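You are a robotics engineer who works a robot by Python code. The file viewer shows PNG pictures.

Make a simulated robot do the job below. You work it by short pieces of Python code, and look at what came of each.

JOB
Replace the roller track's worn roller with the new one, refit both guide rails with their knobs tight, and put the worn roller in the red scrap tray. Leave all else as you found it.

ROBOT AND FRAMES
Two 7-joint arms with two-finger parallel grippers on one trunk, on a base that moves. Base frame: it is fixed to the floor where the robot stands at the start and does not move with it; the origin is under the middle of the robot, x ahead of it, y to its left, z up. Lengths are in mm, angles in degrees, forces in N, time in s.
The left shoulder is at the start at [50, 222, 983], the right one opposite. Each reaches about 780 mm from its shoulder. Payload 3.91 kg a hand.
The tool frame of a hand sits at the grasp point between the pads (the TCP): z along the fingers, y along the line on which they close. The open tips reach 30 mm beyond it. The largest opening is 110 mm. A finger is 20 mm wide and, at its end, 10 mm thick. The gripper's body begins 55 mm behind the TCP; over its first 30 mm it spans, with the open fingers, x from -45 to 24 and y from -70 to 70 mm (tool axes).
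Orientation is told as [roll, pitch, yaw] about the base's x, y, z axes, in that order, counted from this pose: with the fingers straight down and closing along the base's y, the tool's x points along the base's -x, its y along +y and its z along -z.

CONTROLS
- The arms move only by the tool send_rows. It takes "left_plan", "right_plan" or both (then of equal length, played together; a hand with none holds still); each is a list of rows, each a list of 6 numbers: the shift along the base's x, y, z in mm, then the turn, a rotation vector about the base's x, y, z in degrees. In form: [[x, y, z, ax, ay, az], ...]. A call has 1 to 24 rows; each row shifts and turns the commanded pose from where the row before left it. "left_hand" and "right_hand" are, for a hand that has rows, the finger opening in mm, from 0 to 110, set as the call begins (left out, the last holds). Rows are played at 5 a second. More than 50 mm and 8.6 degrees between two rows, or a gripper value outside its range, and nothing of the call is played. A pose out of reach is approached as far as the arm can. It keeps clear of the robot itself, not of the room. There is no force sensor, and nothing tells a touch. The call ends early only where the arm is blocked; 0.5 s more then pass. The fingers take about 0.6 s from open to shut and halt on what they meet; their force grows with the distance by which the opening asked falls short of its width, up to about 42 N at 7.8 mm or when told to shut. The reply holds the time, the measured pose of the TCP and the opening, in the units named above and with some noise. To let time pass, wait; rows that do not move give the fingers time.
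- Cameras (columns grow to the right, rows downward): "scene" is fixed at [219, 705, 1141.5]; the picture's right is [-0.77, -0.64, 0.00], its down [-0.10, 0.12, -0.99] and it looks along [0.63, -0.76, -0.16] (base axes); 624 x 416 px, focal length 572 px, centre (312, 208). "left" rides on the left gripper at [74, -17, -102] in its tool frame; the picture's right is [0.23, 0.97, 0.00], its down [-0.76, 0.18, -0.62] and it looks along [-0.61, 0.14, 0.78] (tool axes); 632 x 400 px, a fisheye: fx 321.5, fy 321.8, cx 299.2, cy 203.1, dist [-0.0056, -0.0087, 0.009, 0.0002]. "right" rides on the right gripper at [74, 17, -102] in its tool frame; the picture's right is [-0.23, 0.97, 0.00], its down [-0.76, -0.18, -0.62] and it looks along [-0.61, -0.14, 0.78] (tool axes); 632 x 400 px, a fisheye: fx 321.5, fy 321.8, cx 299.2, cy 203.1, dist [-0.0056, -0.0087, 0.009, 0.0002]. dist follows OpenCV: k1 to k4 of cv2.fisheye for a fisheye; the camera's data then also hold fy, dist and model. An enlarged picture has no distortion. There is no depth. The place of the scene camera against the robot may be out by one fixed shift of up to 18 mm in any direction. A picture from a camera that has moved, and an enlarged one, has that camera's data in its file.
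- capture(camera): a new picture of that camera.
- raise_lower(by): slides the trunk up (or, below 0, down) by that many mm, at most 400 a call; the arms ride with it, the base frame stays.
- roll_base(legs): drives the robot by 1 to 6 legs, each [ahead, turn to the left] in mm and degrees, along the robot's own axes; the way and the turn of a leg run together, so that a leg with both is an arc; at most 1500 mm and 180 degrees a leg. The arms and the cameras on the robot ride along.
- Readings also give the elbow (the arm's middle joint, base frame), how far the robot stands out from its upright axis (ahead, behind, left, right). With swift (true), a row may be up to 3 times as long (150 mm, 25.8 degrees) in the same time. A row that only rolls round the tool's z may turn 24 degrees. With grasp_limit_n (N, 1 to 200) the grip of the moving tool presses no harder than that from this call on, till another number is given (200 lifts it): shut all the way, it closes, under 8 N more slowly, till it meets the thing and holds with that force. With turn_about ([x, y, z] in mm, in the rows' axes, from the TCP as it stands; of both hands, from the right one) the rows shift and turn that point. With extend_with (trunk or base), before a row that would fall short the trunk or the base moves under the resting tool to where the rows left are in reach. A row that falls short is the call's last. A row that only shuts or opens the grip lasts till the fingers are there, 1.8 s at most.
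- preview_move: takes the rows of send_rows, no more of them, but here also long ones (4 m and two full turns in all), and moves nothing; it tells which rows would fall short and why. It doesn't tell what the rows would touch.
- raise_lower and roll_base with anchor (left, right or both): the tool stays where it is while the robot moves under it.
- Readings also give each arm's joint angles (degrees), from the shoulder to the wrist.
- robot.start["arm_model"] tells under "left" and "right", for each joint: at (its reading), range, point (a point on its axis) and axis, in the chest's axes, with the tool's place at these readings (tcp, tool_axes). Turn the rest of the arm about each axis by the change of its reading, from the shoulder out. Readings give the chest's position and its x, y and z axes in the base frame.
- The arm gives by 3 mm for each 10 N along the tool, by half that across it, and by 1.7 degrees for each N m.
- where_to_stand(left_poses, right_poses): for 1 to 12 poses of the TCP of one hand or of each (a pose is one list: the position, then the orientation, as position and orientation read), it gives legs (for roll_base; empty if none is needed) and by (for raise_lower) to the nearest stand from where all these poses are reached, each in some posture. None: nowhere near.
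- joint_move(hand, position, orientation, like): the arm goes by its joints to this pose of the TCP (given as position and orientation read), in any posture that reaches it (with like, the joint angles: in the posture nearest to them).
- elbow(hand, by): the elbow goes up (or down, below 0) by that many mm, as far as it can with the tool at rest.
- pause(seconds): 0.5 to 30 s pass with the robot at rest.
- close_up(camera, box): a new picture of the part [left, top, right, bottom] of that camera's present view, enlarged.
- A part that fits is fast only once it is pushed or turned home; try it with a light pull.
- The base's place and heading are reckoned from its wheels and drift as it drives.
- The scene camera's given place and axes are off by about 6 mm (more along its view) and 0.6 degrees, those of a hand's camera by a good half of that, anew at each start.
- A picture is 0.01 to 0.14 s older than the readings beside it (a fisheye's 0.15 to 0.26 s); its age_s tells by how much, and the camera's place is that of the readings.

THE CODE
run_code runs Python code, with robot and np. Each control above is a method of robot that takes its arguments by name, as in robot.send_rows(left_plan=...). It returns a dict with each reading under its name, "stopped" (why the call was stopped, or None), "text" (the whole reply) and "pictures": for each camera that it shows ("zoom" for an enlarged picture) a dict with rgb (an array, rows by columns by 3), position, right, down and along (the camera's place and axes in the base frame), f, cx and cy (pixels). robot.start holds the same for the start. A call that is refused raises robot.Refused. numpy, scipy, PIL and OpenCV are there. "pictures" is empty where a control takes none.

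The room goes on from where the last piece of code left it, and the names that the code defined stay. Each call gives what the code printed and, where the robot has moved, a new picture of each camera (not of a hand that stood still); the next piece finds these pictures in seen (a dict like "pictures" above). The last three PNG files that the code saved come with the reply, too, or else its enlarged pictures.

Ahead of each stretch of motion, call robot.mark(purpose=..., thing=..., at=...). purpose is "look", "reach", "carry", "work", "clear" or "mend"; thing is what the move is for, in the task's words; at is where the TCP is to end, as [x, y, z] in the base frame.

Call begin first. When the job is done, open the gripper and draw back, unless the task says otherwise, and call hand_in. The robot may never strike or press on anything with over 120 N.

Request:
begin()

```text
The code runs in /workdir/runs/start0.
clock: 0.0
left_position: [369.2, 160.9, 1070.8]
left_orientation: [0.0, 0.0, 0.0]
left_width: 109.7
left_joint angles: [125.1, 37.5, -82.1, 94.1, -57.4, 115.2, -113.8]
left_elbow: [254.3, 386.7, 1127.7]
right_position: [315.3, -132.4, 1138.7]
right_orientation: [0.0, 0.0, 0.1]
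right_width: 110.0
right_joint angles: [143.3, 32.0, -91.0, 89.1, -41.9, 115.2, -112.0]
right_elbow: [207.2, -363.2, 1194.9]
trunk travel left (down, up): [-225.0, 257.0]
robot x, y, heading: [3.9, -2.9, 0.1]
stands out: [415.0, 293.0, 453.0, 425.0]
chest position: [-1.3, 0.2, 982.7]
chest axes: [[1.0, 0.0, 0.0], [0.0, 1.0, 0.0], [0.0, 0.0, 1.0]]
at 0 s; pictures: scene, right, left
```

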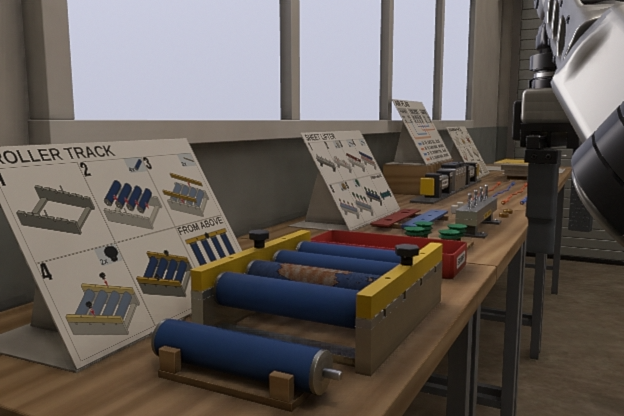

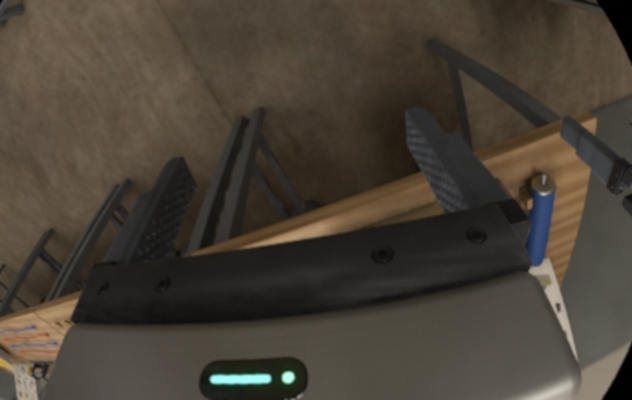

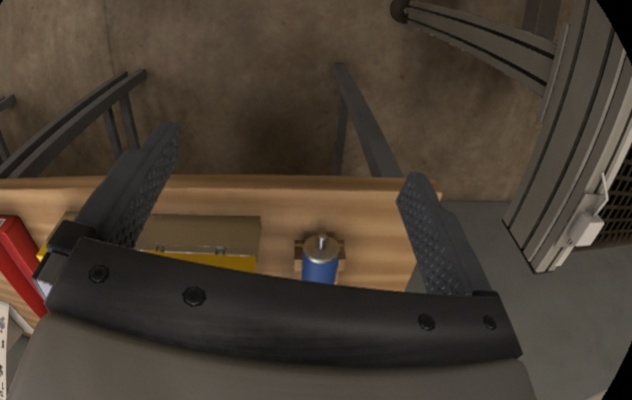

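```python
print(robot.start.keys())
print(robot.start['text'])
for k,v in robot.start['pictures'].items():
    print(k,{a:b for a,b in v.items() if a!='rgb'})
print(robot.start['arm_model'])
from PIL import Image
def zoom(cam,box,name):
    r=robot.close_up(camera=cam,box=box)
    p=r['pictures']['zoom']
    Image.fromarray(p['rgb']).save(name)
    return p
z1=zoom('scene',[0,130,250,380],'z1.png')
z2=zoom('scene',[170,210,470,410],'z2.png')
print({a:b for a,b in z1.items() if a!='rgb'}, z1['rgb'].shape)
```

```text
dict_keys(['stopped', 'text', 'clock', 'left_position', 'left_orientation', 'left_width', 'left_joint angles', 'left_elbow', 'right_position', 'right_orientation', 'right_width', 'right_joint angles', 'right_elbow', 'trunk travel left (down, up)', 'robot x, y, heading', 'stands out', 'chest position', 'chest axes', 'pictures', 'arm_model'])
clock: 0.0
left_position: [369.2, 160.9, 1070.8]
left_orientation: [0.0, 0.0, 0.0]
left_width: 109.7
left_joint angles: [125.1, 37.5, -82.1, 94.1, -57.4, 115.2, -113.8]
left_elbow: [254.3, 386.7, 1127.7]
right_position: [315.3, -132.4, 1138.7]
right_orientation: [0.0, 0.0, 0.1]
right_width: 110.0
right_joint angles: [143.3, 32.0, -91.0, 89.1, -41.9, 115.2, -112.0]
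right_elbow: [207.2, -363.2, 1194.9]
trunk travel left (down, up): [-225.0, 257.0]
robot x, y, heading: [3.9, -2.9, 0.1]
stands out: [415.0, 293.0, 453.0, 425.0]
chest position: [-1.3, 0.2, 982.7]
chest axes: [[1.0, 0.0, 0.0], [0.0, 1.0, 0.0], [0.0, 0.0, 1.0]]
scene {'position': array([ 219. ,  705. , 1141.5]), 'right': array([-0.7704, -0.6376,  0.    ]), 'down': array([-0.0993,  0.1199, -0.9878]), 'along': array([ 0.6298, -0.761 , -0.1557]), 'f': 571.5, 'cx': 312.0, 'cy': 208.0, 'age_s': 0.064}
right {'position': array([ 240.7, -114.3, 1241.4]), 'right': array([2.284e-01, 9.736e-01, 1.000e-04]), 'down': array([ 0.762 , -0.1788,  0.6224]), 'along': array([ 0.606 , -0.1421, -0.7827]), 'f': 321.5, 'cx': 299.2, 'cy': 203.1, 'fy': 321.8, 'dist': array([-0.0056, -0.0087,  0.009 ,  0.0002]), 'model': 'fisheye', 'age_s': 0.181}
left {'position': array([ 296.1,  143.9, 1172.9]), 'right': array([-0.2274,  0.9738, -0.002 ]), 'down': array([0.7615, 0.1792, 0.6229]), 'along': array([ 0.6069,  0.1402, -0.7822]), 'f': 321.5, 'cx': 299.2, 'cy': 203.1, 'fy': 321.8, 'dist': array([-0.0056, -0.0087,  0.009 ,  0.0002]), 'model': 'fisheye', 'age_s': 0.2}
{'left': {'at': [125.12, 37.49, -82.06, 94.13, -57.36, 115.16, -113.81], 'range': [[-66.0, 170.0], [-23.0, 147.0], [-147.0, 147.0], [2.0, 144.0], [-164.0, 164.0], [-115.0, 115.0], [-172.0, 172.0]], 'point': [[50.0, 157.8, 0.0], [50.0, 222.2, 0.0], [107.9, 276.6, 40.8], [251.4, 387.7, 145.0], [298.7, 322.4, 194.0], [370.3, 160.3, 277.4], [370.4, 160.3, 222.4]], 'axis': [[0.0, -1.0, 0.0], [-0.5753, 0.0, 0.818], [-0.649, -0.6087, -0.4564], [0.6385, -0.1096, -0.7618], [-0.3659, 0.8276, -0.4257], [0.9145, 0.4045, 0.0004], [-0.0006, 0.0004, 1.0]], 'slides': [False, False, False, False, False, False, False], 'tcp': [370.4, 160.3, 87.4], 'tool_axes':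 [[-1.0, -0.0009, -0.0006], [-0.0009, 1.0, -0.0004], [0.0006, -0.0004, -1.0]]}, 'right': {'at': [143.34, 32.01, -91.02, 89.08, -41.89, 115.16, -111.96], 'range': [[-66.0, 170.0], [-23.0, 147.0], [-147.0, 147.0], [2.0, 144.0], [-164.0, 164.0], [-115.0, 115.0], [-172.0, 172.0]], 'point': [[50.0, -157.8, 0.0], [50.0, -222.2, 0.0], [95.2, -269.6, 60.7], [207.3, -363.0, 210.7], [248.5, -296.6, 263.4], [314.9, -132.2, 346.7], [314.9, -132.2, 291.7]], 'axis': [[0.0, -1.0, 0.0], [0.8022, 0.0, -0.597], [0.5062, -0.53, 0.6803], [-0.7965, 0.0151, 0.6045], [0.3388, 0.8392, 0.4254], [-0.9273, 0.3742, 0.0003], [-0.0002, 0.0003, -1.0]], 'slides': [False, False, False, False, False, False, False], 'tcp': [314.8, -132.1, 156.7], 'tool_axes': [[-1.0, 0.0004, 0.0002], [0.0004, 1.0, 0.0003], [-0.0002, 0.0003, -1.0]]}}
{'position': array([ 219. ,  705. , 1141.5]), 'right': array([-0.7704, -0.6376,  0.    ]), 'down': array([-0.0993,  0.1199, -0.9878]), 'along': array([ 0.6298, -0.761 , -0.1557]), 'f': 950.9, 'cx': 519.2, 'cy': 129.8, 'age_s': 0.064} (416, 624, 3)
at 0 s; pictures: z1.png, z2.png
```

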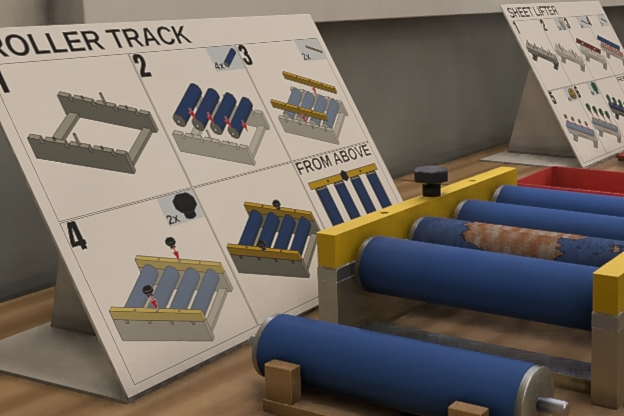

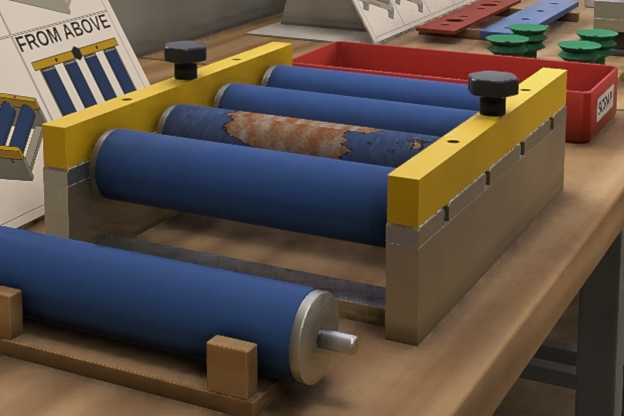

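```python
z1=zoom('scene',[0,160,120,240],'z1.png')
z2=zoom('scene',[90,140,240,240],'z2.png')
z3=zoom('scene',[30,235,210,355],'z3.png')
```

```text
at 0 s; pictures: z1.png, z2.png, z3.png
```

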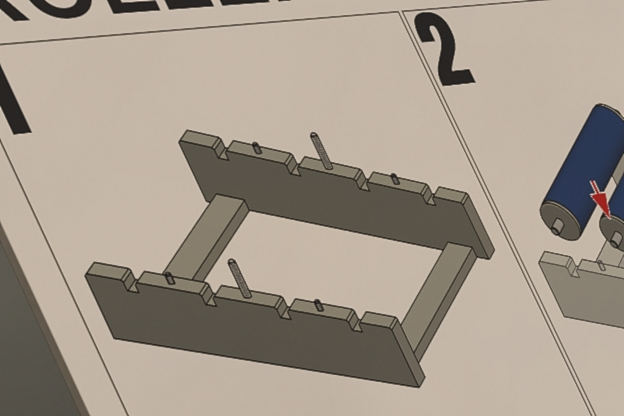

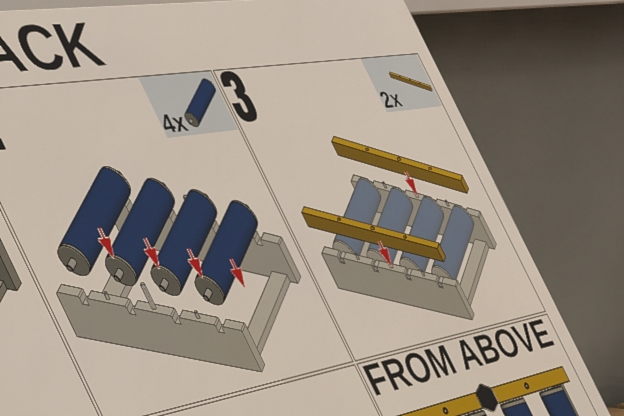

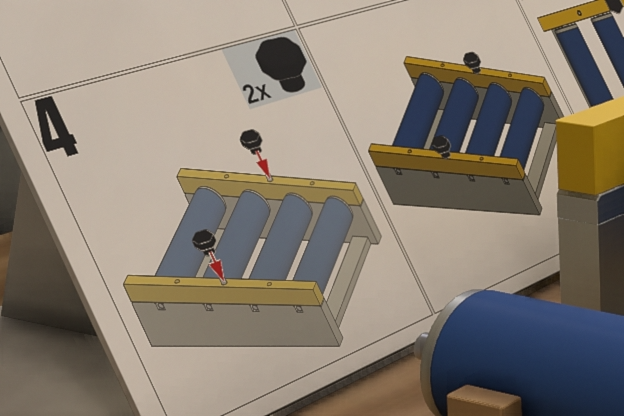

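```python
z4=zoom('scene',[180,215,300,295],'z1.png')
z5=zoom('scene',[340,230,460,310],'z2.png')
z6=zoom('scene',[270,310,420,410],'z3.png')
```

```text
at 0 s; pictures: z1.png, z2.png, z3.png
```

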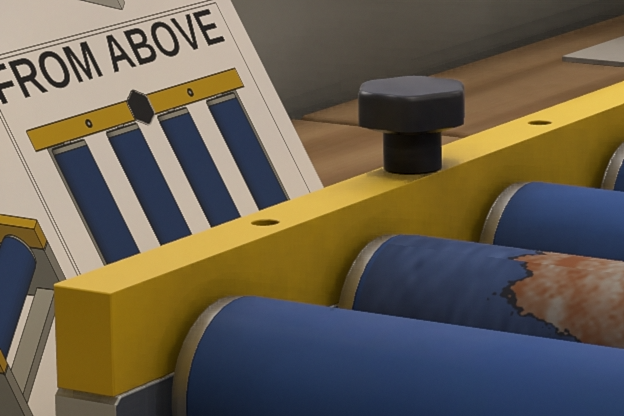

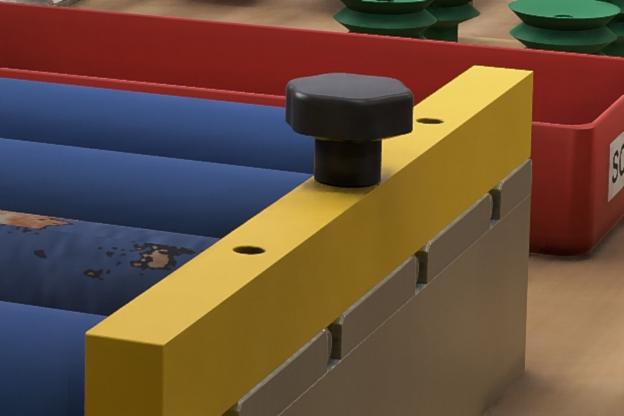

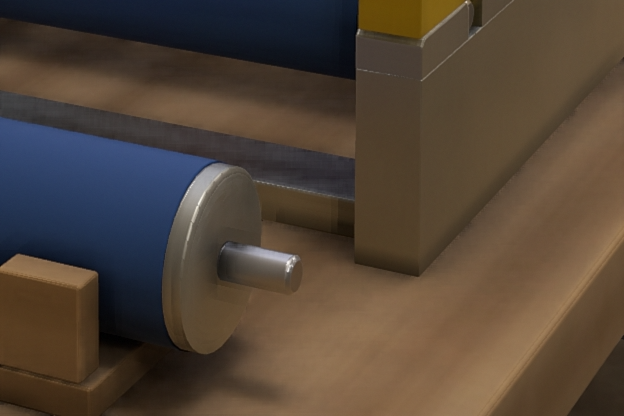

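```python
import cv2
from scipy.spatial.transform import Rotation as Rot
np.set_printoptions(precision=2,suppress=True,linewidth=150)
def ray(p,u,v):
    if p.get('model')=='fisheye':
        K=np.array([[p['f'],0,p['cx']],[0,p['fy'],p['cy']],[0,0,1.]])
        x=(u-p['cx'])/p['f'];y=(v-p['cy'])/p['fy']
        td=np.hypot(x,y); k=p['dist']; t=td
        for i in range(20):
            t=td/(1+k[0]*t**2+k[1]*t**4+k[2]*t**6+k[3]*t**8)
        s=np.sin(t)/max(td,1e-9)
        d=np.array([x*s,y*s,np.cos(t)])
    else:
        d=np.array([(u-p['cx'])/p['f'],(v-p['cy'])/p.get('fy',p['f']),1.])
    D=d[0]*np.array(p['right'])+d[1]*np.array(p['down'])+d[2]*np.array(p['along'])
    return np.array(p['position'],float),D/np.linalg.norm(D)
def proj(p,X):
    d=np.array(X,float)-p['position']
    c=np.array([d@p['right'],d@p['down'],d@p['along']])
    if p.get('model')=='fisheye':
        r=np.hypot(c[0],c[1]);t=np.arctan2(r,c[2]);k=p['dist']
        td=t*(1+k[0]*t**2+k[1]*t**4+k[2]*t**6+k[3]*t**8)
        return np.array([p['cx']+p['f']*td*c[0]/r,p['cy']+p['fy']*td*c[1]/r])
    return np.array([p['cx']+p['f']*c[0]/c[2],p['cy']+p.get('fy',p['f'])*c[1]/c[2]])
def tri(*obs):
    A=np.zeros((3,3));b=np.zeros(3);R=[]
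    for p,u,v in obs:
        o,d=ray(p,u,v);M=np.eye(3)-np.outer(d,d);A+=M;b+=M@o;R.append((o,M))
    X=np.linalg.solve(A,b)
    return X,[round(float(np.linalg.norm(M@(X-o))),1) for o,M in R]
def onz(p,u,v,z):
    o,d=ray(p,u,v);return o+d*(z-o[2])/d[2]
S0=robot.start['pictures']
zl=zoom('left',[130,170,370,330],'z1.png')
zr=zoom('right',[470,130,620,280],'z2.png')
zl2=zoom('left',[0,170,210,330],'z3.png')
print({a:b for a,b in zl.items() if a!='rgb'})
```

```text
{'position': array([ 296.1,  143.9, 1172.9]), 'right': array([-0.23,  0.97, -0.  ]), 'down': array([0.76, 0.18, 0.62]), 'along': array([ 0.61,  0.14, -0.78]), 'f': 736.7, 'cx': 457.4, 'cy': 186.7, 'age_s': 0.2}
at 0 s; pictures: z1.png, z2.png, z3.png
```

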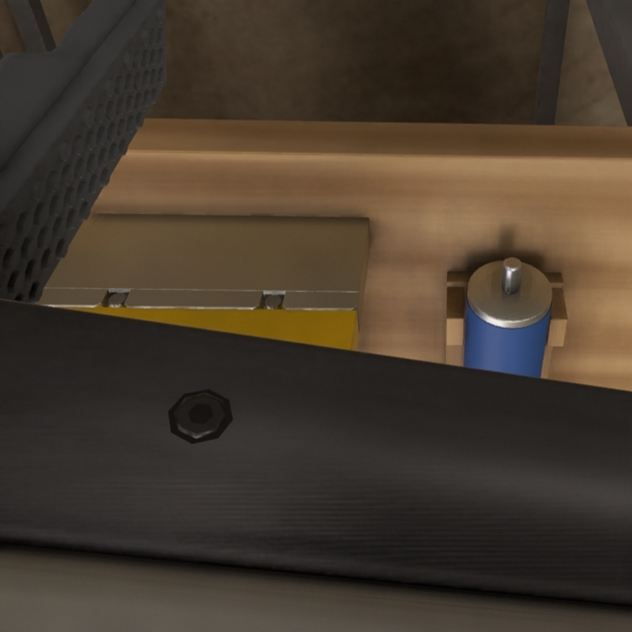

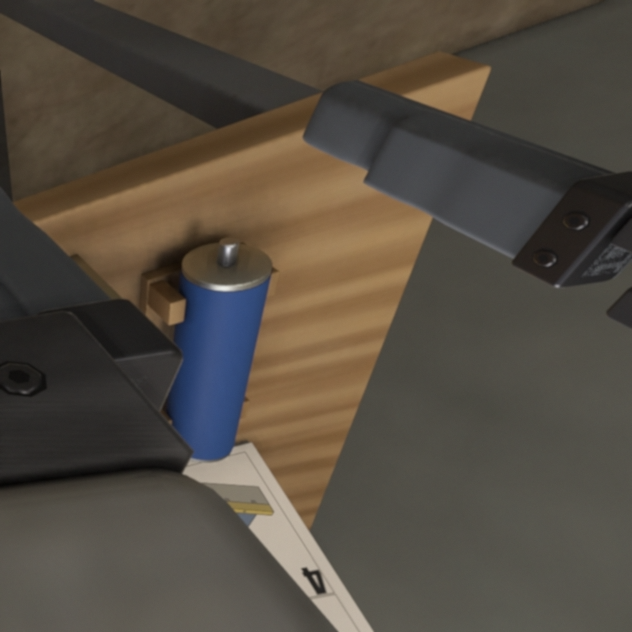

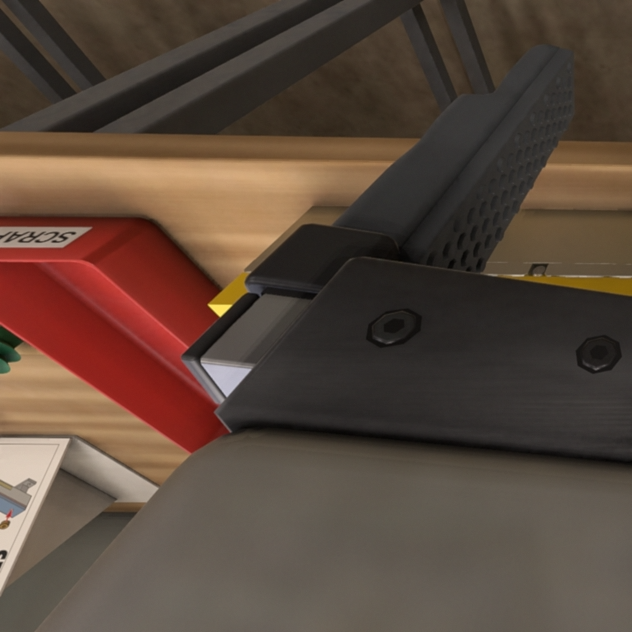

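```python
print('tip',tri((z6,295,274),(zl,512,264),(zr,230,243)))
print('tip',tri((z6,295,274),(zl,512,264)),tri((zl,512,264),(zr,230,243)))
print('frame bottom corner',tri((z6,419,276),(zl,369,218)))
print('frame top corner',tri((z6,421,40),(zl,358,309)))
print('frame mid corner',tri((z6,421,81),(zl,360,292)))
za=zoom('scene',[290,220,470,340],'z1.png')
zb=zoom('scene',[130,290,280,390],'z2.png')
zc=zoom('scene',[360,205,480,285],'z3.png')
```

```text
tip (array([566.72, 240.3 , 872.16]), [5.2, 7.7, 2.8])
tip (array([569.27, 238.98, 871.38]), [6.3, 6.3]) (array([563.58, 237.08, 879.48]), [4.9, 4.9])
frame bottom corner (array([585.33, 156.82, 835.72]), [6.2, 6.2])
frame top corner (array([584.63, 157.99, 908.49]), [6.1, 6.1])
frame mid corner (array([584.78, 157.76, 896.15]), [6.3, 6.3])
at 0 s; pictures: z1.png, z2.png, z3.png
```

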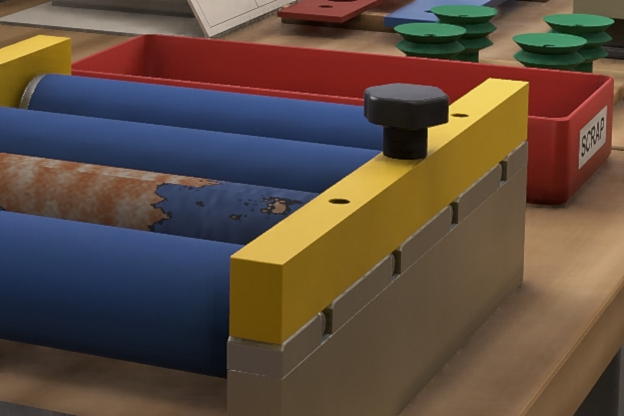

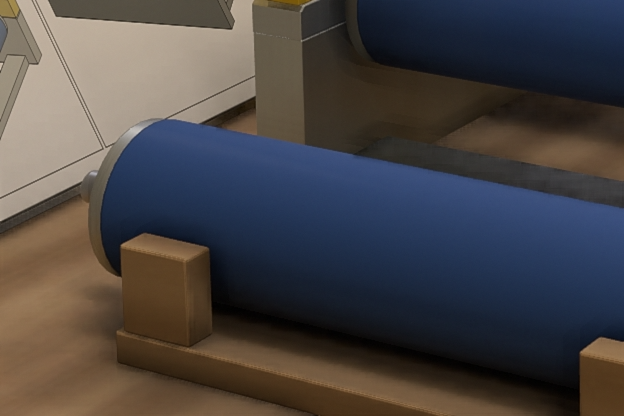

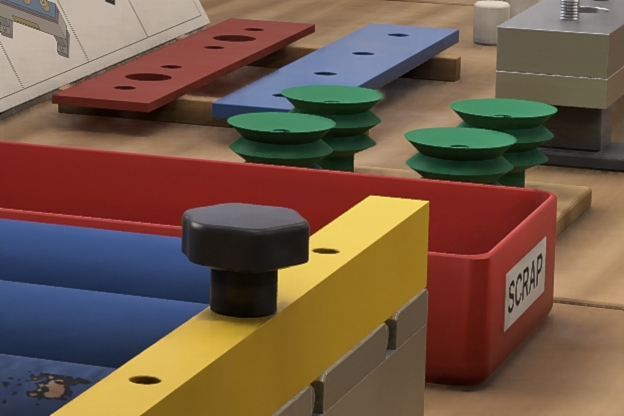

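```python
sc=S0['scene']
P0=onz(z6,419,276,836);print(P0)
def onx(p,u,v,x):
    o,d=ray(p,u,v);return o+d*(x-o[0])/d[0]
def ony(p,u,v,y):
    o,d=ray(p,u,v);return o+d*(y-o[1])/d[1]
print('rail top corner near',onx(za,282,263,P0[0]), 'rail bottom',onx(za,282,343,P0[0]))
zt=onx(za,282,263,P0[0])[2]
for n,(p,u,v) in dict(nr1=(za,282,263),nr2=(za,231,256),nr3=(za,528,82),nr4=(za,490,78),h1=(za,339,201),h2=(za,460,115),kn=(za,404,153),fr1=(z4,56,286),fr2=(z4,113,293),fh1=(z4,265,222),fh2=(z4,540,122),fk=(z4,413,168)).items():
    print(n,onz(p,u,v,zt))
print('far end bottom',onz(za,523,285,836))
print('tray bottom',onz(zc,475,385,836),onz(zc,553,310,836))
print('knob top', onx(za,405,93,P0[0]+8))
```

```text
[575.59 163.87 836.  ]
rail top corner near [575.59 165.48 936.32] rail bottom [575.59 164.66 907.96]
nr1 [575.59 165.48 936.32]
nr2 [593.3  170.08 936.32]
nr3 [ 641.91 -143.65  936.32]
nr4 [ 660.1  -140.09  936.32]
h1 [601.3   88.81 936.32]
h2 [633.9  -62.96 936.32]
kn [618.93  11.11 936.32]
fr1 [829.75 226.73 936.32]
fr2 [812.78 221.68 936.32]
fh1 [839.33 144.34 936.32]
fh2 [871.38  -7.19 936.32]
fk [855.57  68.2  936.32]
far end bottom [ 640.71 -143.75  836.  ]
tray bottom [ 690.27 -284.01  836.  ] [ 715.27 -405.06  836.  ]
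knob top [583.59  72.87 977.47]
at 0 s; pictures: none, as the robot has not moved
```

```python
L0=S0['left'];R0=S0['right']
th=np.radians(12.3);eu=np.array([np.cos(th),np.sin(th),0]);ev=np.array([-np.sin(th),np.cos(th),0])
def uv(X):return np.array([X@eu,X@ev,X[2]])
def show(n,X):print(n,X,'uv',uv(X))
for n,(p,u,v) in dict(edge1=(zl,400,153),edge2=(zl2,100,161),cornerL=(L0,441,194),cornerR=(zr,490,68),sign1=(sc,75,370),signback=(sc,0,352),tray1=(zl2,143,218),frame=(zl,369,218),frame2=(zl2,313,207)).items():
    show(n,onz(p,u,v,836))
for n,(p,u,v) in dict(legL=(L0,339,64),legM=(L0,143,71),legM2=(L0,124,74),legRr=(R0,432,42),legMr=(R0,261,110),thing=(L0,399,10)).items():
    show(n,onz(p,u,v,0))
zs=zoom('scene',[0,120,330,340],'z1.png')
zt_=zoom('left',[380,0,632,280],'z2.png')
zu=zoom('scene',[440,0,624,416],'z3.png')
```

```text
edge1 [541.24 167.23 836.  ] uv [564.44  48.09 836.  ]
edge2 [ 652.07 -324.08  836.  ] uv [ 568.06 -455.55  836.  ]
cornerL [496.16 393.97 836.  ] uv [568.7  279.23 836.  ]
cornerR [486.04 391.19 836.  ] uv [558.22 278.67 836.  ]
sign1 [864.86 380.64 836.  ] uv [926.1  187.66 836.  ]
signback [993.23 416.03 836.  ] uv [1059.06  194.89  836.  ]
tray1 [ 712.88 -321.6   836.  ] uv [ 628.01 -466.09  836.  ]
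frame [593.33 157.71 836.  ] uv [613.31  27.69 836.  ]
frame2 [ 665.87 -175.76  836.  ] uv [ 613.14 -313.57  836.  ]
legL [539.84 348.     0.  ] uv [601.58 225.     0.  ]
legM [ 699.63 -396.39    0.  ] uv [ 599.13 -536.33    0.  ]
legM2 [ 720.39 -485.      0.  ] uv [ 600.53 -627.33    0.  ]
legRr [531.34 356.07   0.  ] uv [595.  234.7   0. ]
legMr [ 688.87 -381.11    0.  ] uv [ 591.87 -519.11    0.  ]
thing [275.14 499.41   0.  ] uv [375.22 429.33   0.  ]
at 0 s; pictures: z1.png, z2.png, z3.png
```

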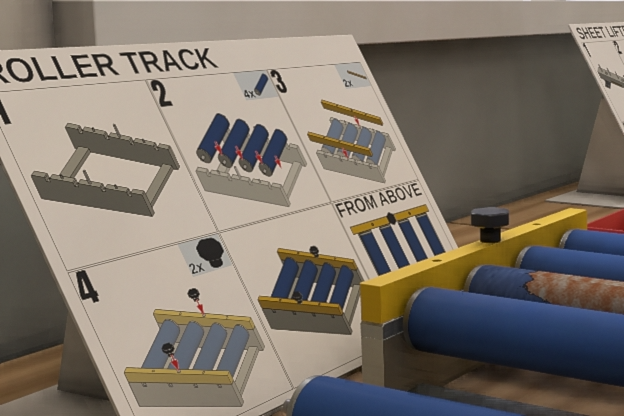

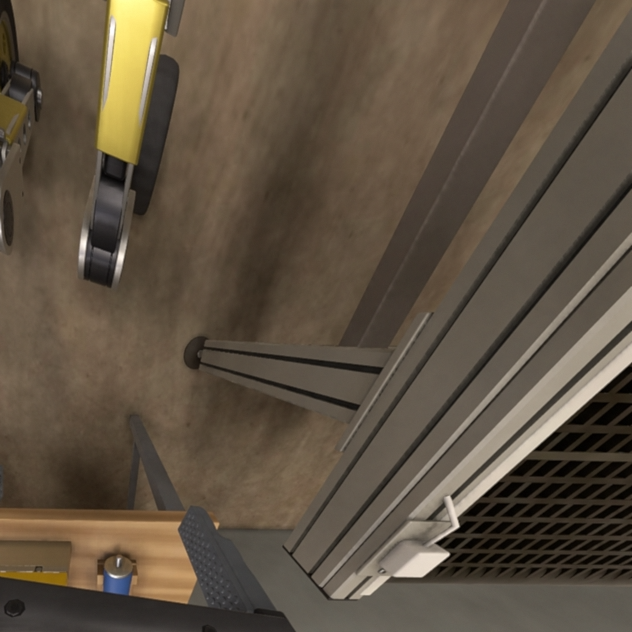

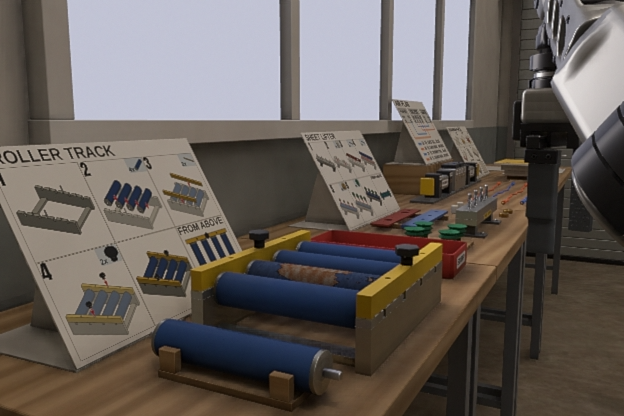

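```python
show('outrigger',onz(zt_,100,280,60))
show('foot',onz(zt_,197,353,0))
F=onz(zt_,197,353,0)
print('leg top',ony(zt_,375,385,F[1]),onx(zt_,375,385,F[0]))
for z in (750,800,850,900): print(z,onz(zt_,287,548,z),onz(zt_,632,50,z),onz(zt_,340,598,z))
AM=robot.start['arm_model']
def fk(side,q,allp=False):
    m=AM[side];R=np.eye(3);t=np.zeros(3);pts=[];axs=[]
    for i in range(7):
        p=np.array(m['point'][i]);a=np.array(m['axis'][i]);a=a/np.linalg.norm(a)
        pts.append(R@p+t);axs.append(R@a)
        Ri=Rot.from_rotvec(a*np.radians(q[i]-m['at'][i])).as_matrix()
        t=R@(p-Ri@p)+t;R=R@Ri
    P=R@np.array(m['tcp'])+t;T=R@np.array(m['tool_axes']).T
    return (P,T,pts,axs) if allp else (P,T)
RD=np.diag([-1.,1,-1])
def Rof(o):return Rot.from_euler('xyz',o,degrees=True).as_matrix()@RD
def oof(R):return Rot.from_matrix(R@RD).as_euler('xyz',degrees=True)
from scipy.optimize import least_squares
def ik(side,P,R,q0):
    rg=np.array(AM[side]['range'])
    def f(q):
        p,T=fk(side,q)
        return np.r_[p-P,200*Rot.from_matrix(T@R.T).as_rotvec(),0.01*(q-q0)]
    s=least_squares(f,np.clip(q0,rg[:,0]+.1,rg[:,1]-.1),bounds=(rg[:,0],rg[:,1]))
    return s.x,np.linalg.norm(s.fun[:6])
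for side in('left','right'):
  for adv,up in((200,100),(200,200),(240,150)):
    print(side,adv,up)
    for n,X in dict(near=(633,3,985),far=(868,60,985),farhi=(868,60,1080),roll=(740,68,905),new=(680,262,880),tray=(830,-330,880)).items():
        q,e=ik(side,np.array(X)-[adv,0,983+up],Rof([0,0,12]),np.array(AM[side]['at']))
        print('  ',n,q.round(0),round(e,1),fk(side,q,True)[2][3].round(0))
```

```text
outrigger [167.18 108.88  60.  ] uv [186.53  70.77  60.  ]
foot [269.14 515.59   0.  ] uv [372.8  446.42   0.  ]
leg top [264.93 515.59 788.49] [269.14 465.41 840.38]
750 [575.27 649.35 750.  ] [  8.03 542.51 750.  ] [704.43 920.57 750.  ]
800 [542.27 589.59 800.  ] [ 42.09 495.38 800.  ] [656.16 828.74 800.  ]
850 [509.26 529.83 850.  ] [ 76.15 448.25 850.  ] [607.88 736.91 850.  ]
900 [476.25 470.07 900.  ] [110.21 401.12 900.  ] [559.6  645.09 900.  ]
left 200 100
   near [107.  14. -94.  87. -74.  91. -95.] 0.0 [332. 273.  83.]
   far [  99.  -11.  -91.    8.  -86.   90. -149.] 42.5 [335. 147.  43.]
   farhi [ 108.  -10.  -90.    8.  -85.   95. -149.] 57.7 [326. 150.  87.]
   roll [  97.   14.  -99.   66.  -81.   86. -118.] 0.0 [342. 277.  31.]
   new [  96.   50. -101.   93.  -86.   83. -126.] 0.0 [254. 439.  18.]
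   tray [  86.  -23.  -90.   34.  -96.   57. -110.] 174.4 [315.  88. -20.]
left 200 200
   near [ 96.  14. -99.  90. -84.  82. -92.] 0.0 [342. 275.  28.]
   far [  89.  -11.  -91.    8.  -90.   82. -149.] 37.8 [338. 147.  -5.]
   farhi [  98.  -11.  -92.    8.  -86.   89. -149.] 42.0 [336. 147.  41.]
   roll [  87.   13. -103.   63.  -86.   76. -118.] 0.0 [344. 269. -21.]
   new [  86.   48. -106.   89.  -92.   71. -126.] 0.0 [264. 429. -20.]
   tray [  75.  -23.  -90.   32. -105.   51. -111.] 182.7 [307.  88. -69.]
left 240 150
   near [102.  16. -96.  99. -79.  86. -86.] 0.0 [335. 285.  59.]
   far [  95.  -12.  -99.    8.  -80.   91. -148.] 10.8 [337. 142.  21.]
   farhi [ 104.  -11.  -93.    8.  -83.   98. -148.] 21.1 [330. 144.  68.]
   roll [  92.   19. -101.   79.  -86.   80. -109.] 0.0 [337. 302.   8.]
   new [  92.   55. -104.  103.  -92.   77. -120.] 0.0 [236. 456.   1.]
   tray [  80.  -23.  -90.   37. -101.   57. -107.] 159.1 [312.  88. -46.]
right 200 100
   near [ 114.   11. -104.   87.  -66.   83. -121.] 0.0 [ 321. -262.  117.]
   far [  99.  -20.  -97.    8.  -80.   83. -164.] 71.6 [319. -99.  40.]
   farhi [ 108.  -20.  -95.    8.  -78.   88. -164.] 85.8 [ 311. -103.   82.]
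   roll [  99.  -14. -111.   36.  -66.   84. -145.] 0.0 [ 331. -130.   36.]
   new [  87.  -23.  -90.   46.  -93.   75. -123.] 71.0 [316. -88. -12.]
   tray [  91.   32.  -96.   47.  -90.   82. -172.] 33.5 [ 313. -364.    2.]
right 200 200
   near [ 105.   11. -110.   89.  -75.   74. -118.] 0.0 [ 338. -259.   68.]
   far [  90.  -21. -102.    8.  -80.   75. -163.] 67.4 [321. -98.  -6.]
   farhi [  99.  -21.  -97.    8.  -80.   83. -164.] 71.2 [319. -99.  38.]
   roll [  87.  -17. -116.   30.  -69.   76. -147.] 0.0 [ 328. -117.  -23.]
   new [  74.  -23.  -90.   44. -106.   69. -124.] 76.4 [306. -88. -74.]
   tray [  82.   30. -100.   43.  -90.   71. -172.] 37.3 [ 315. -353.  -41.]
right 240 150
   near [ 111.   13. -106.   99.  -71.   77. -112.] 0.0 [ 326. -272.  101.]
   far [  95.  -22. -108.    8.  -70.   84. -162.] 41.8 [317. -92.  19.]
   farhi [ 105.  -22. -103.    8.  -71.   91. -162.] 51.5 [312. -94.  64.]
   roll [  97.   -8. -112.   56.  -70.   75. -133.] 0.0 [ 341. -163.   29.]
   new [  80.  -23.  -90.   51. -101.   75. -118.] 61.2 [312. -88. -47.]
   tray [  86.   37.  -96.   54.  -90.   80. -172.] 14.7 [ 299. -386.  -20.]
at 0 s; pictures: none, as the robot has not moved
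```

```python
w1=zoom('left',[0,0,400,160],'z1.png')
w2=zoom('right',[0,0,632,200],'z2.png')
w3=zoom('left',[0,0,632,200],'z3.png')
for w in (w1,w2,w3):print(w['f'],w['cx'],w['cy'],w['rgb'].shape)
def pose(u,v,z,yaw=12):
    X=u*eu+v*ev;return [X[0],X[1],z,0,0,yaw]
r=robot.where_to_stand(left_poses=[pose(861,-126,985),pose(861,-126,1080),pose(720,110,880),pose(740,-95,905)],right_poses=[pose(619,-126,985),pose(740,-95,905),pose(740,-490,900)])
print(r['text'])
```

```text
250.3 536.6 536.6 (632, 632, 3)
147.3 315.8 315.8 (632, 632, 3)
147.3 315.8 315.8 (632, 632, 3)
legs: [[375.0, 0.0]]
by: 200.0
at 0 s; pictures: scene, z1.png, z2.png, z3.png
```

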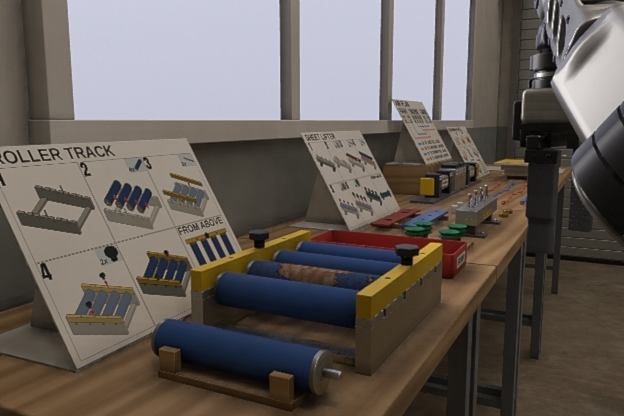

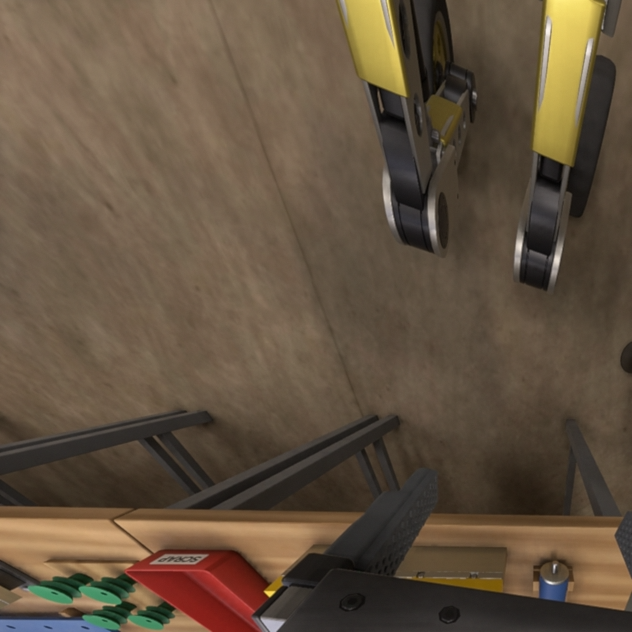

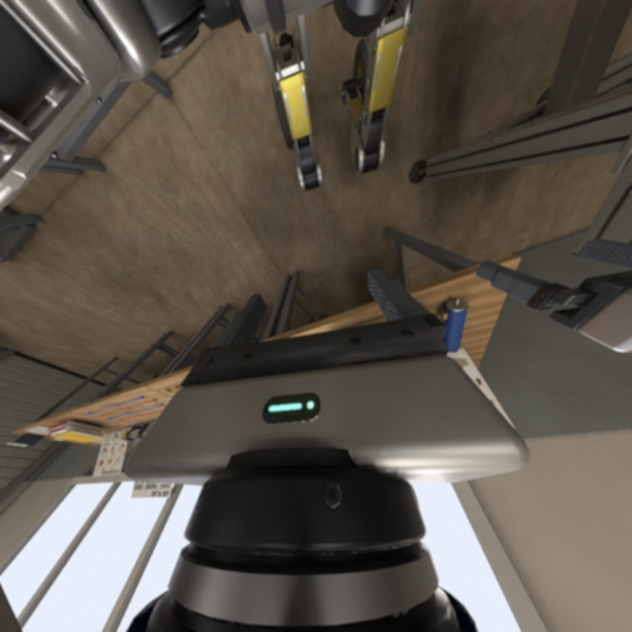

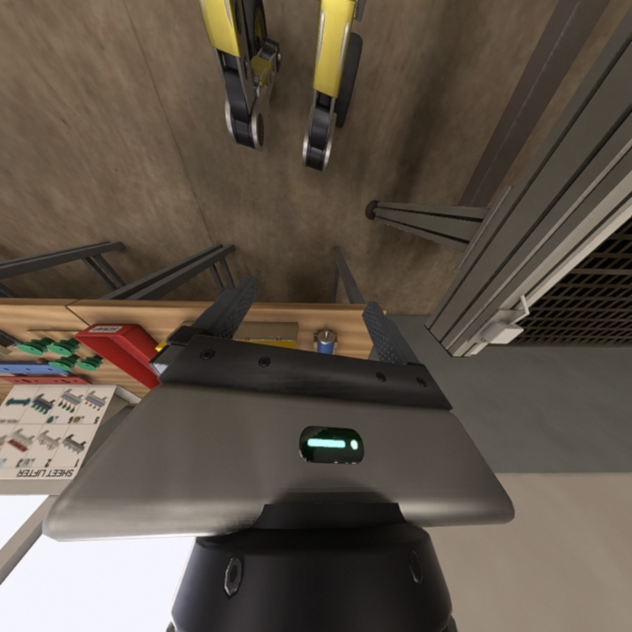

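```python
print('L knee',tri((w3,318,166),(w2,370,169)))
print('R knee',tri((w3,245,144),(w2,310,187)))
print('foot',tri((w3,372,210),(w2,418,172)))
print('leg',tri((w3,335,249),(w2,388,231)))
print('bench corner',tri((L0,441,194),(zr,490,68)))
print('side table corner',tri((w3,427,325),(w2,585,230)))
for side in('left','right'):
  for adv,turn,up in((330,0,200),(350,0,200),(375,0,200)):
    print(side,adv,up)
    for n,X in dict(near=(633,3,985),far=(868,60,985),farhi=(868,60,1080),roll=(740,68,905),new=(680,262,880),tray=(830,-330,880)).items():
        q,e=ik(side,np.array(X)-[adv,0,983+up],Rof([0,0,12]),np.array(AM[side]['at']))
        print('  ',n,q.round(0),round(e,1),fk(side,q,True)[2][3].round(0))
```

```text
L knee (array([198.9 , 128.65, 376.08]), [1.0, 1.0])
R knee (array([ 202.3 , -130.6 ,  399.41]), [5.7, 5.7])
foot (array([264.9 , 500.78,  30.77]), [6.4, 6.4])
leg (array([533.6 , 338.09,  62.5 ]), [4.3, 4.3])
bench corner (array([489.47, 390.41, 838.73]), [4.4, 4.4])
side table corner (array([433.17, 419.76, 915.01]), [27.3, 27.3])
left 330 200
   near [ 96.  16. -97. 118. -87.  83. -67.] 0.0 [340. 287.  28.]
   far [  95.   13. -100.   65.  -82.   84. -117.] 0.0 [343. 271.  21.]
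   farhi [ 104.   12.  -97.   62.  -77.   93. -118.] 0.0 [337. 266.  67.]
   roll [  87.   26. -103.  102.  -96.   77.  -92.] 0.0 [325. 335. -20.]
   new [  86.   65. -110.  121. -104.   71. -109.] 0.0 [193. 484. -16.]
   tray [  73.  -23.  -90.   45. -108.   60.  -99.] 129.3 [304.  88. -78.]
left 350 200
   near [ 96.  16. -97. 122. -88.  83. -62.] 0.0 [341. 284.  28.]
   far [  95.   16. -100.   73.  -83.   83. -112.] 0.0 [341. 286.  23.]
   farhi [ 104.   15.  -96.   70.  -77.   93. -114.] 0.0 [334. 282.  69.]
   roll [  86.   27. -103.  106.  -97.   77.  -88.] 0.0 [323. 341. -22.]
   new [  86.   67. -111.  125. -106.   71. -107.] 0.0 [181. 490. -16.]
   tray [  72.  -23.  -90.   47. -108.   62.  -97.] 123.1 [304.  88. -80.]
left 375 200
   near [ 96.  14. -96. 126. -88.  83. -57.] 0.0 [342. 277.  27.]
   far [  95.   19. -100.   81.  -84.   83. -107.] 0.0 [337. 301.  24.]
   farhi [ 105.   18.  -95.   78.  -76.   92. -109.] 0.0 [330. 298.  71.]
   roll [  86.   28. -102.  112.  -99.   78.  -83.] 0.0 [320. 346. -25.]
   new [  86.   70. -112.  130. -109.   72. -105.] 0.0 [167. 496. -16.]
   tray [  72.  -23.  -90.   50. -109.   63.  -94.] 116.1 [303.  88. -84.]
right 330 200
   near [ 107.   13. -107.  117.  -80.   71.  -92.] 0.0 [ 333. -270.   82.]
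   far [  97.  -12. -112.   40.  -67.   81. -143.] 0.0 [ 336. -143.   30.]
   farhi [ 106.  -13. -108.   35.  -63.   91. -146.] 0.0 [ 326. -135.   74.]
   roll [  96.   -3. -114.   81.  -80.   67. -112.] 0.0 [ 346. -191.   22.]
   new [  69.  -23.  -90.   62. -112.   79. -107.] 47.4 [298. -88. -97.]
   tray [  94.   49. -120.   79.  -82.   65. -164.] 0.0 [ 259. -435.    6.]
right 350 200
   near [ 108.   12. -106.  121.  -81.   71.  -87.] 0.0 [ 333. -266.   84.]
   far [  99.   -8. -111.   51.  -68.   79. -137.] 0.0 [ 339. -162.   40.]
   farhi [ 108.   -9. -107.   47.  -63.   89. -140.] 0.0 [ 328. -158.   85.]
   roll [  96.   -2. -114.   86.  -81.   66. -107.] 0.0 [ 346. -194.   25.]
   new [  67.  -23.  -90.   65. -113.   80. -104.] 45.6 [ 296.  -88. -102.]
   tray [  96.   52. -121.   85.  -84.   64. -161.] 0.0 [ 246. -447.   10.]
right 375 200
   near [ 108.   11. -105.  125.  -82.   71.  -82.] 0.0 [ 333. -260.   85.]
   far [ 101.   -5. -111.   61.  -69.   77. -131.] 0.0 [ 341. -179.   49.]
   farhi [ 110.   -5. -106.   58.  -64.   87. -133.] 0.0 [ 329. -177.   96.]
   roll [  97.   -2. -114.   92.  -83.   66. -102.] 0.0 [ 346. -196.   27.]
   new [  66.  -23.  -90.   69. -115.   82. -100.] 44.4 [ 292.  -88. -110.]
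   tray [  98.   56. -122.   92.  -87.   64. -158.] 0.0 [ 230. -460.   13.]
at 0 s; pictures: none, as the robot has not moved
```

```python
robot.mark(purpose="reach",thing="roller track",at=[704,161,1250])
r=robot.raise_lower(by=180);print(r['text'])
r=robot.roll_base(legs=[[335,0]]);print(r['text'])
LAST=r
```

```text
clock: 2.8
left_position: [371.6, 161.2, 1250.0]
left_orientation: [0.0, 0.0, 0.0]
left_width: 109.7
left_joint angles: [125.1, 37.5, -82.0, 94.1, -57.4, 115.2, -113.8]
left_elbow: [250.8, 389.5, 1305.4]
right_position: [314.7, -131.3, 1317.3]
right_orientation: [0.0, 0.0, 0.0]
right_width: 110.0
right_joint angles: [143.3, 32.0, -91.0, 89.1, -41.9, 115.2, -111.9]
right_elbow: [207.0, -363.2, 1373.6]
trunk travel left (down, up): [-405.0, 77.0]
robot x, y, heading: [3.9, -2.9, 0.1]
stands out: [416.0, 293.0, 453.0, 425.0]
chest position: [0.6, 0.0, 1162.5]
chest axes: [[1.0, 0.0, -0.0001], [0.0, 1.0, 0.0], [0.0001, 0.0, 1.0]]
clock: 5.1
left_position: [716.7, 161.9, 1251.3]
left_orientation: [0.0, -0.1, 0.0]
left_width: 109.7
left_joint angles: [125.1, 37.4, -82.0, 94.0, -57.3, 115.3, -113.8]
left_elbow: [596.8, 386.4, 1308.0]
right_position: [662.0, -129.8, 1320.0]
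right_orientation: [0.0, 0.0, 0.2]
right_width: 110.0
right_joint angles: [143.4, 32.0, -91.0, 89.0, -41.8, 115.2, -112.0]
right_elbow: [555.3, -359.5, 1372.9]
trunk travel left (down, up): [-404.0, 78.0]
robot x, y, heading: [346.3, -0.8, 0.1]
stands out: [414.0, 293.0, 453.0, 424.0]
chest position: [346.8, 2.3, 1161.9]
chest axes: [[1.0, 0.002, 0.0009], [-0.002, 1.0, 0.0], [-0.0009, 0.0, 1.0]]
at 5 s; pictures: scene, right, left
```

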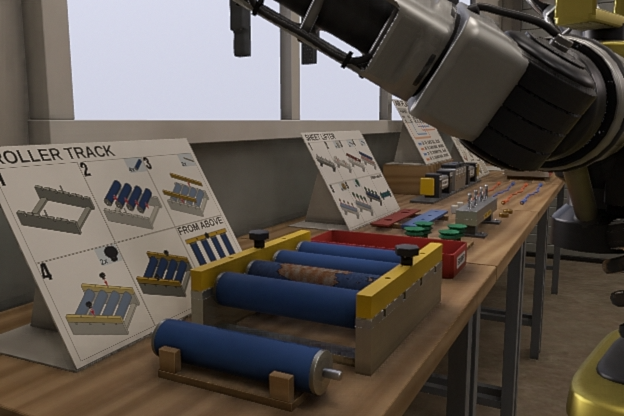

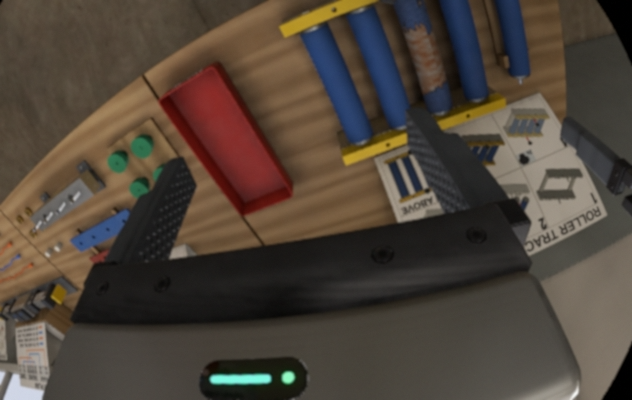

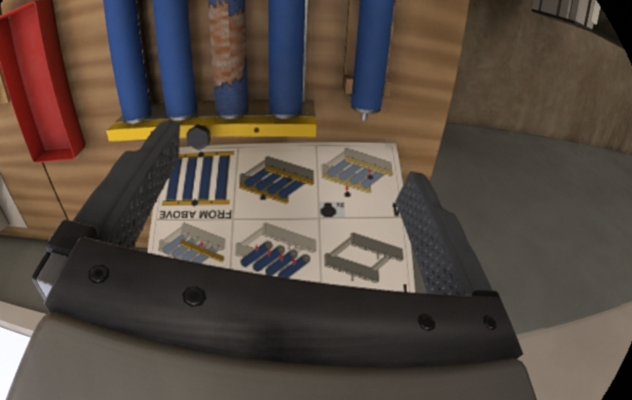

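```python
A_L=zoom('left',[60,0,420,170],'z1.png')
A_R=zoom('right',[250,0,560,190],'z2.png')
A_T=zoom('right',[130,10,400,250],'z3.png')
for w in (A_L,A_R,A_T):print(w['f'],w['cx'],w['cy'],w['rgb'].shape,w['position'])
```

```text
394.1 448.7 526.8 (632, 632, 3) [ 642.6  146.  1353.8]
420.9 75.4 540.9 (632, 632, 3) [ 588.8 -113.2 1422.7]
598.9 407.9 499.8 (632, 632, 3) [ 588.8 -113.2 1422.7]
at 5 s; pictures: z1.png, z2.png, z3.png
```

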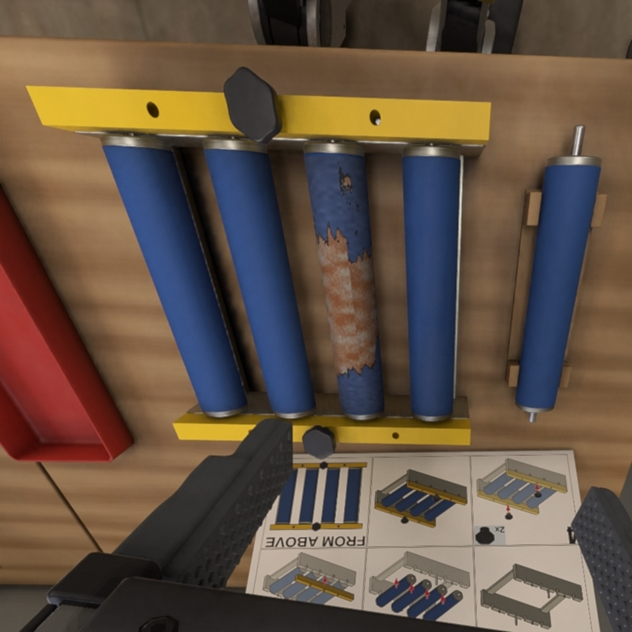

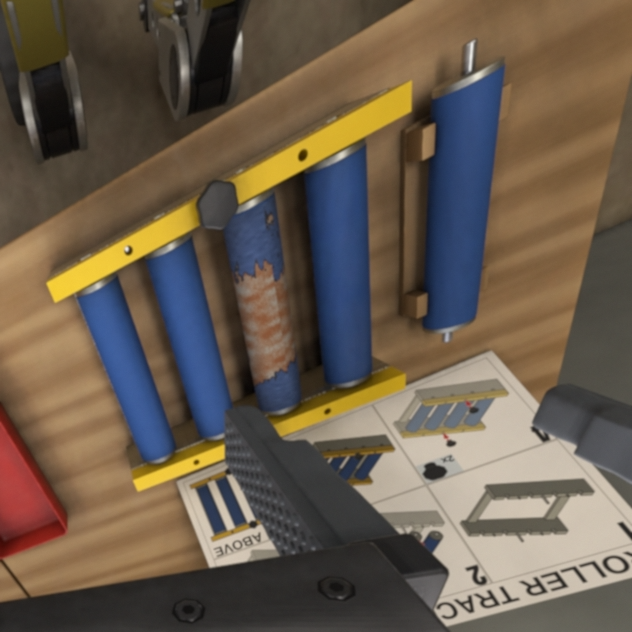

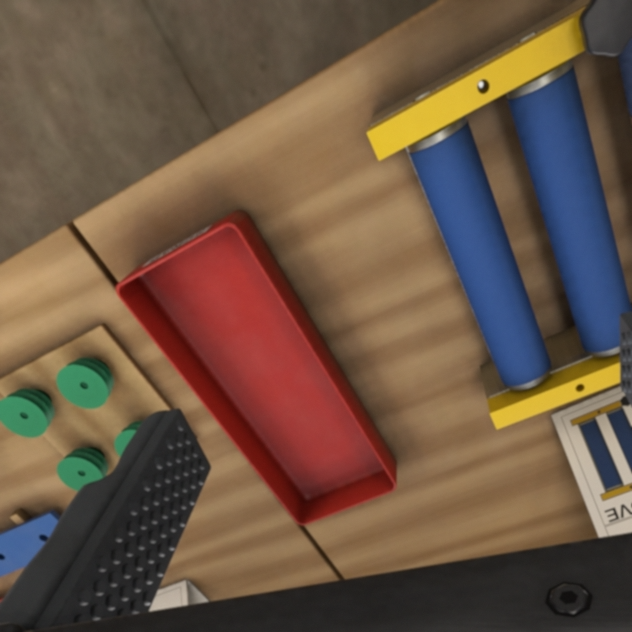

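```python
pts=dict(nh1=((A_L,376,117.5),(A_R,302.5,155)),nh2=((A_L,153,109.5),(A_R,128,250)),fh1=((A_L,395.5,435.5),(A_R,327.5,411)),
 nc1=((A_L,491,102),(A_R,412,80)),nc2=((A_L,26,85),(A_R,47,284)),fc1=((A_L,471,444),(A_R,405,389)),fc2=((A_L,180,439),(A_R,137,490)),
 nk=((A_L,249,104),(A_R,216,205)),tip1=((A_L,580,127),(A_R,471,42)),tip2=((A_L,532,421),(A_R,447,339)),sign=((A_L,573,450),(A_R,491,351)))
for n,o in pts.items():
    X,e=tri(*o);print(n,X,uv(X),e)
def ortho(p,z,u0,u1,v0,v1,s=2):
    # picture: up = +u , left = +v
    U,V=np.meshgrid(np.arange(u1,u0,-1/s),np.arange(v1,v0,-1/s),indexing='ij')
    X=U[...,None]*eu+V[...,None]*ev+np.array([0,0,z])
    d=X-p['position'];c=np.stack([d@p['right'],d@p['down'],d@p['along']],-1)
    mx=p['cx']+p['f']*c[...,0]/c[...,2]-.5;my=p['cy']+p['f']*c[...,1]/c[...,2]-.5
    return cv2.remap(p['rgb'],mx.astype('f4'),my.astype('f4'),cv2.INTER_LINEAR)
def grid(im,u0,u1,v0,v1,s,step=50):
    im=im.copy()
    for u in range(int(np.ceil(u0/step))*step,int(u1),step):
        y=int((u1-u)*s);cv2.line(im,(0,y),(12,y),(255,255,255),1);cv2.putText(im,str(u),(14,y+4),0,.4,(255,255,255),1)
    for v in range(int(np.ceil(v0/step))*step,int(v1),step):
        x=int((v1-v)*s);cv2.line(im,(x,0),(x,12),(255,255,255),1);cv2.putText(im,str(v),(x-12,24),0,.4,(255,255,255),1)
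    return im
Image.fromarray(grid(ortho(A_L,838,520,1050,-500,330,1.3),520,1050,-500,330,1.3)).save('z1.png')
Image.fromarray(grid(ortho(A_T,838,520,1050,-700,-100,1.3),520,1050,-700,-100,1.3)).save('z2.png')
```

```text
nh1 [601.    81.97 941.08] [604.66 -47.94 941.08] [1.3, 1.3]
nh2 [633.59 -72.39 947.6 ] [ 603.63 -205.7   947.6 ] [2.1, 2.1]
fh1 [843.2  133.29 943.2 ] [852.24 -49.4  943.2 ] [3.9, 3.9]
nc1 [574.36 161.62 940.07] [595.6   35.56 940.07] [0.8, 0.8]
nc2 [ 641.77 -152.66  951.82] [ 594.52 -285.87  951.82] [1.5, 1.5]
fc1 [838.   219.61 936.84] [865.54  36.05 936.84] [2.9, 2.9]
fc2 [899.06 -99.41 947.42] [ 857.25 -288.65  947.42] [5.3, 5.3]
nk [616.84   2.63 969.49] [ 603.24 -128.84  969.49] [1.5, 1.5]
tip1 [559.7  243.3  873.11] [598.68 118.48 873.11] [1.1, 1.1]
tip2 [818.59 299.15 871.15] [863.52 117.9  871.15] [4.0, 4.0]
sign [858.5  381.6  841.55] [920.09 189.95 841.55] [3.1, 3.1]
at 5 s; pictures: z1.png, z2.png
```

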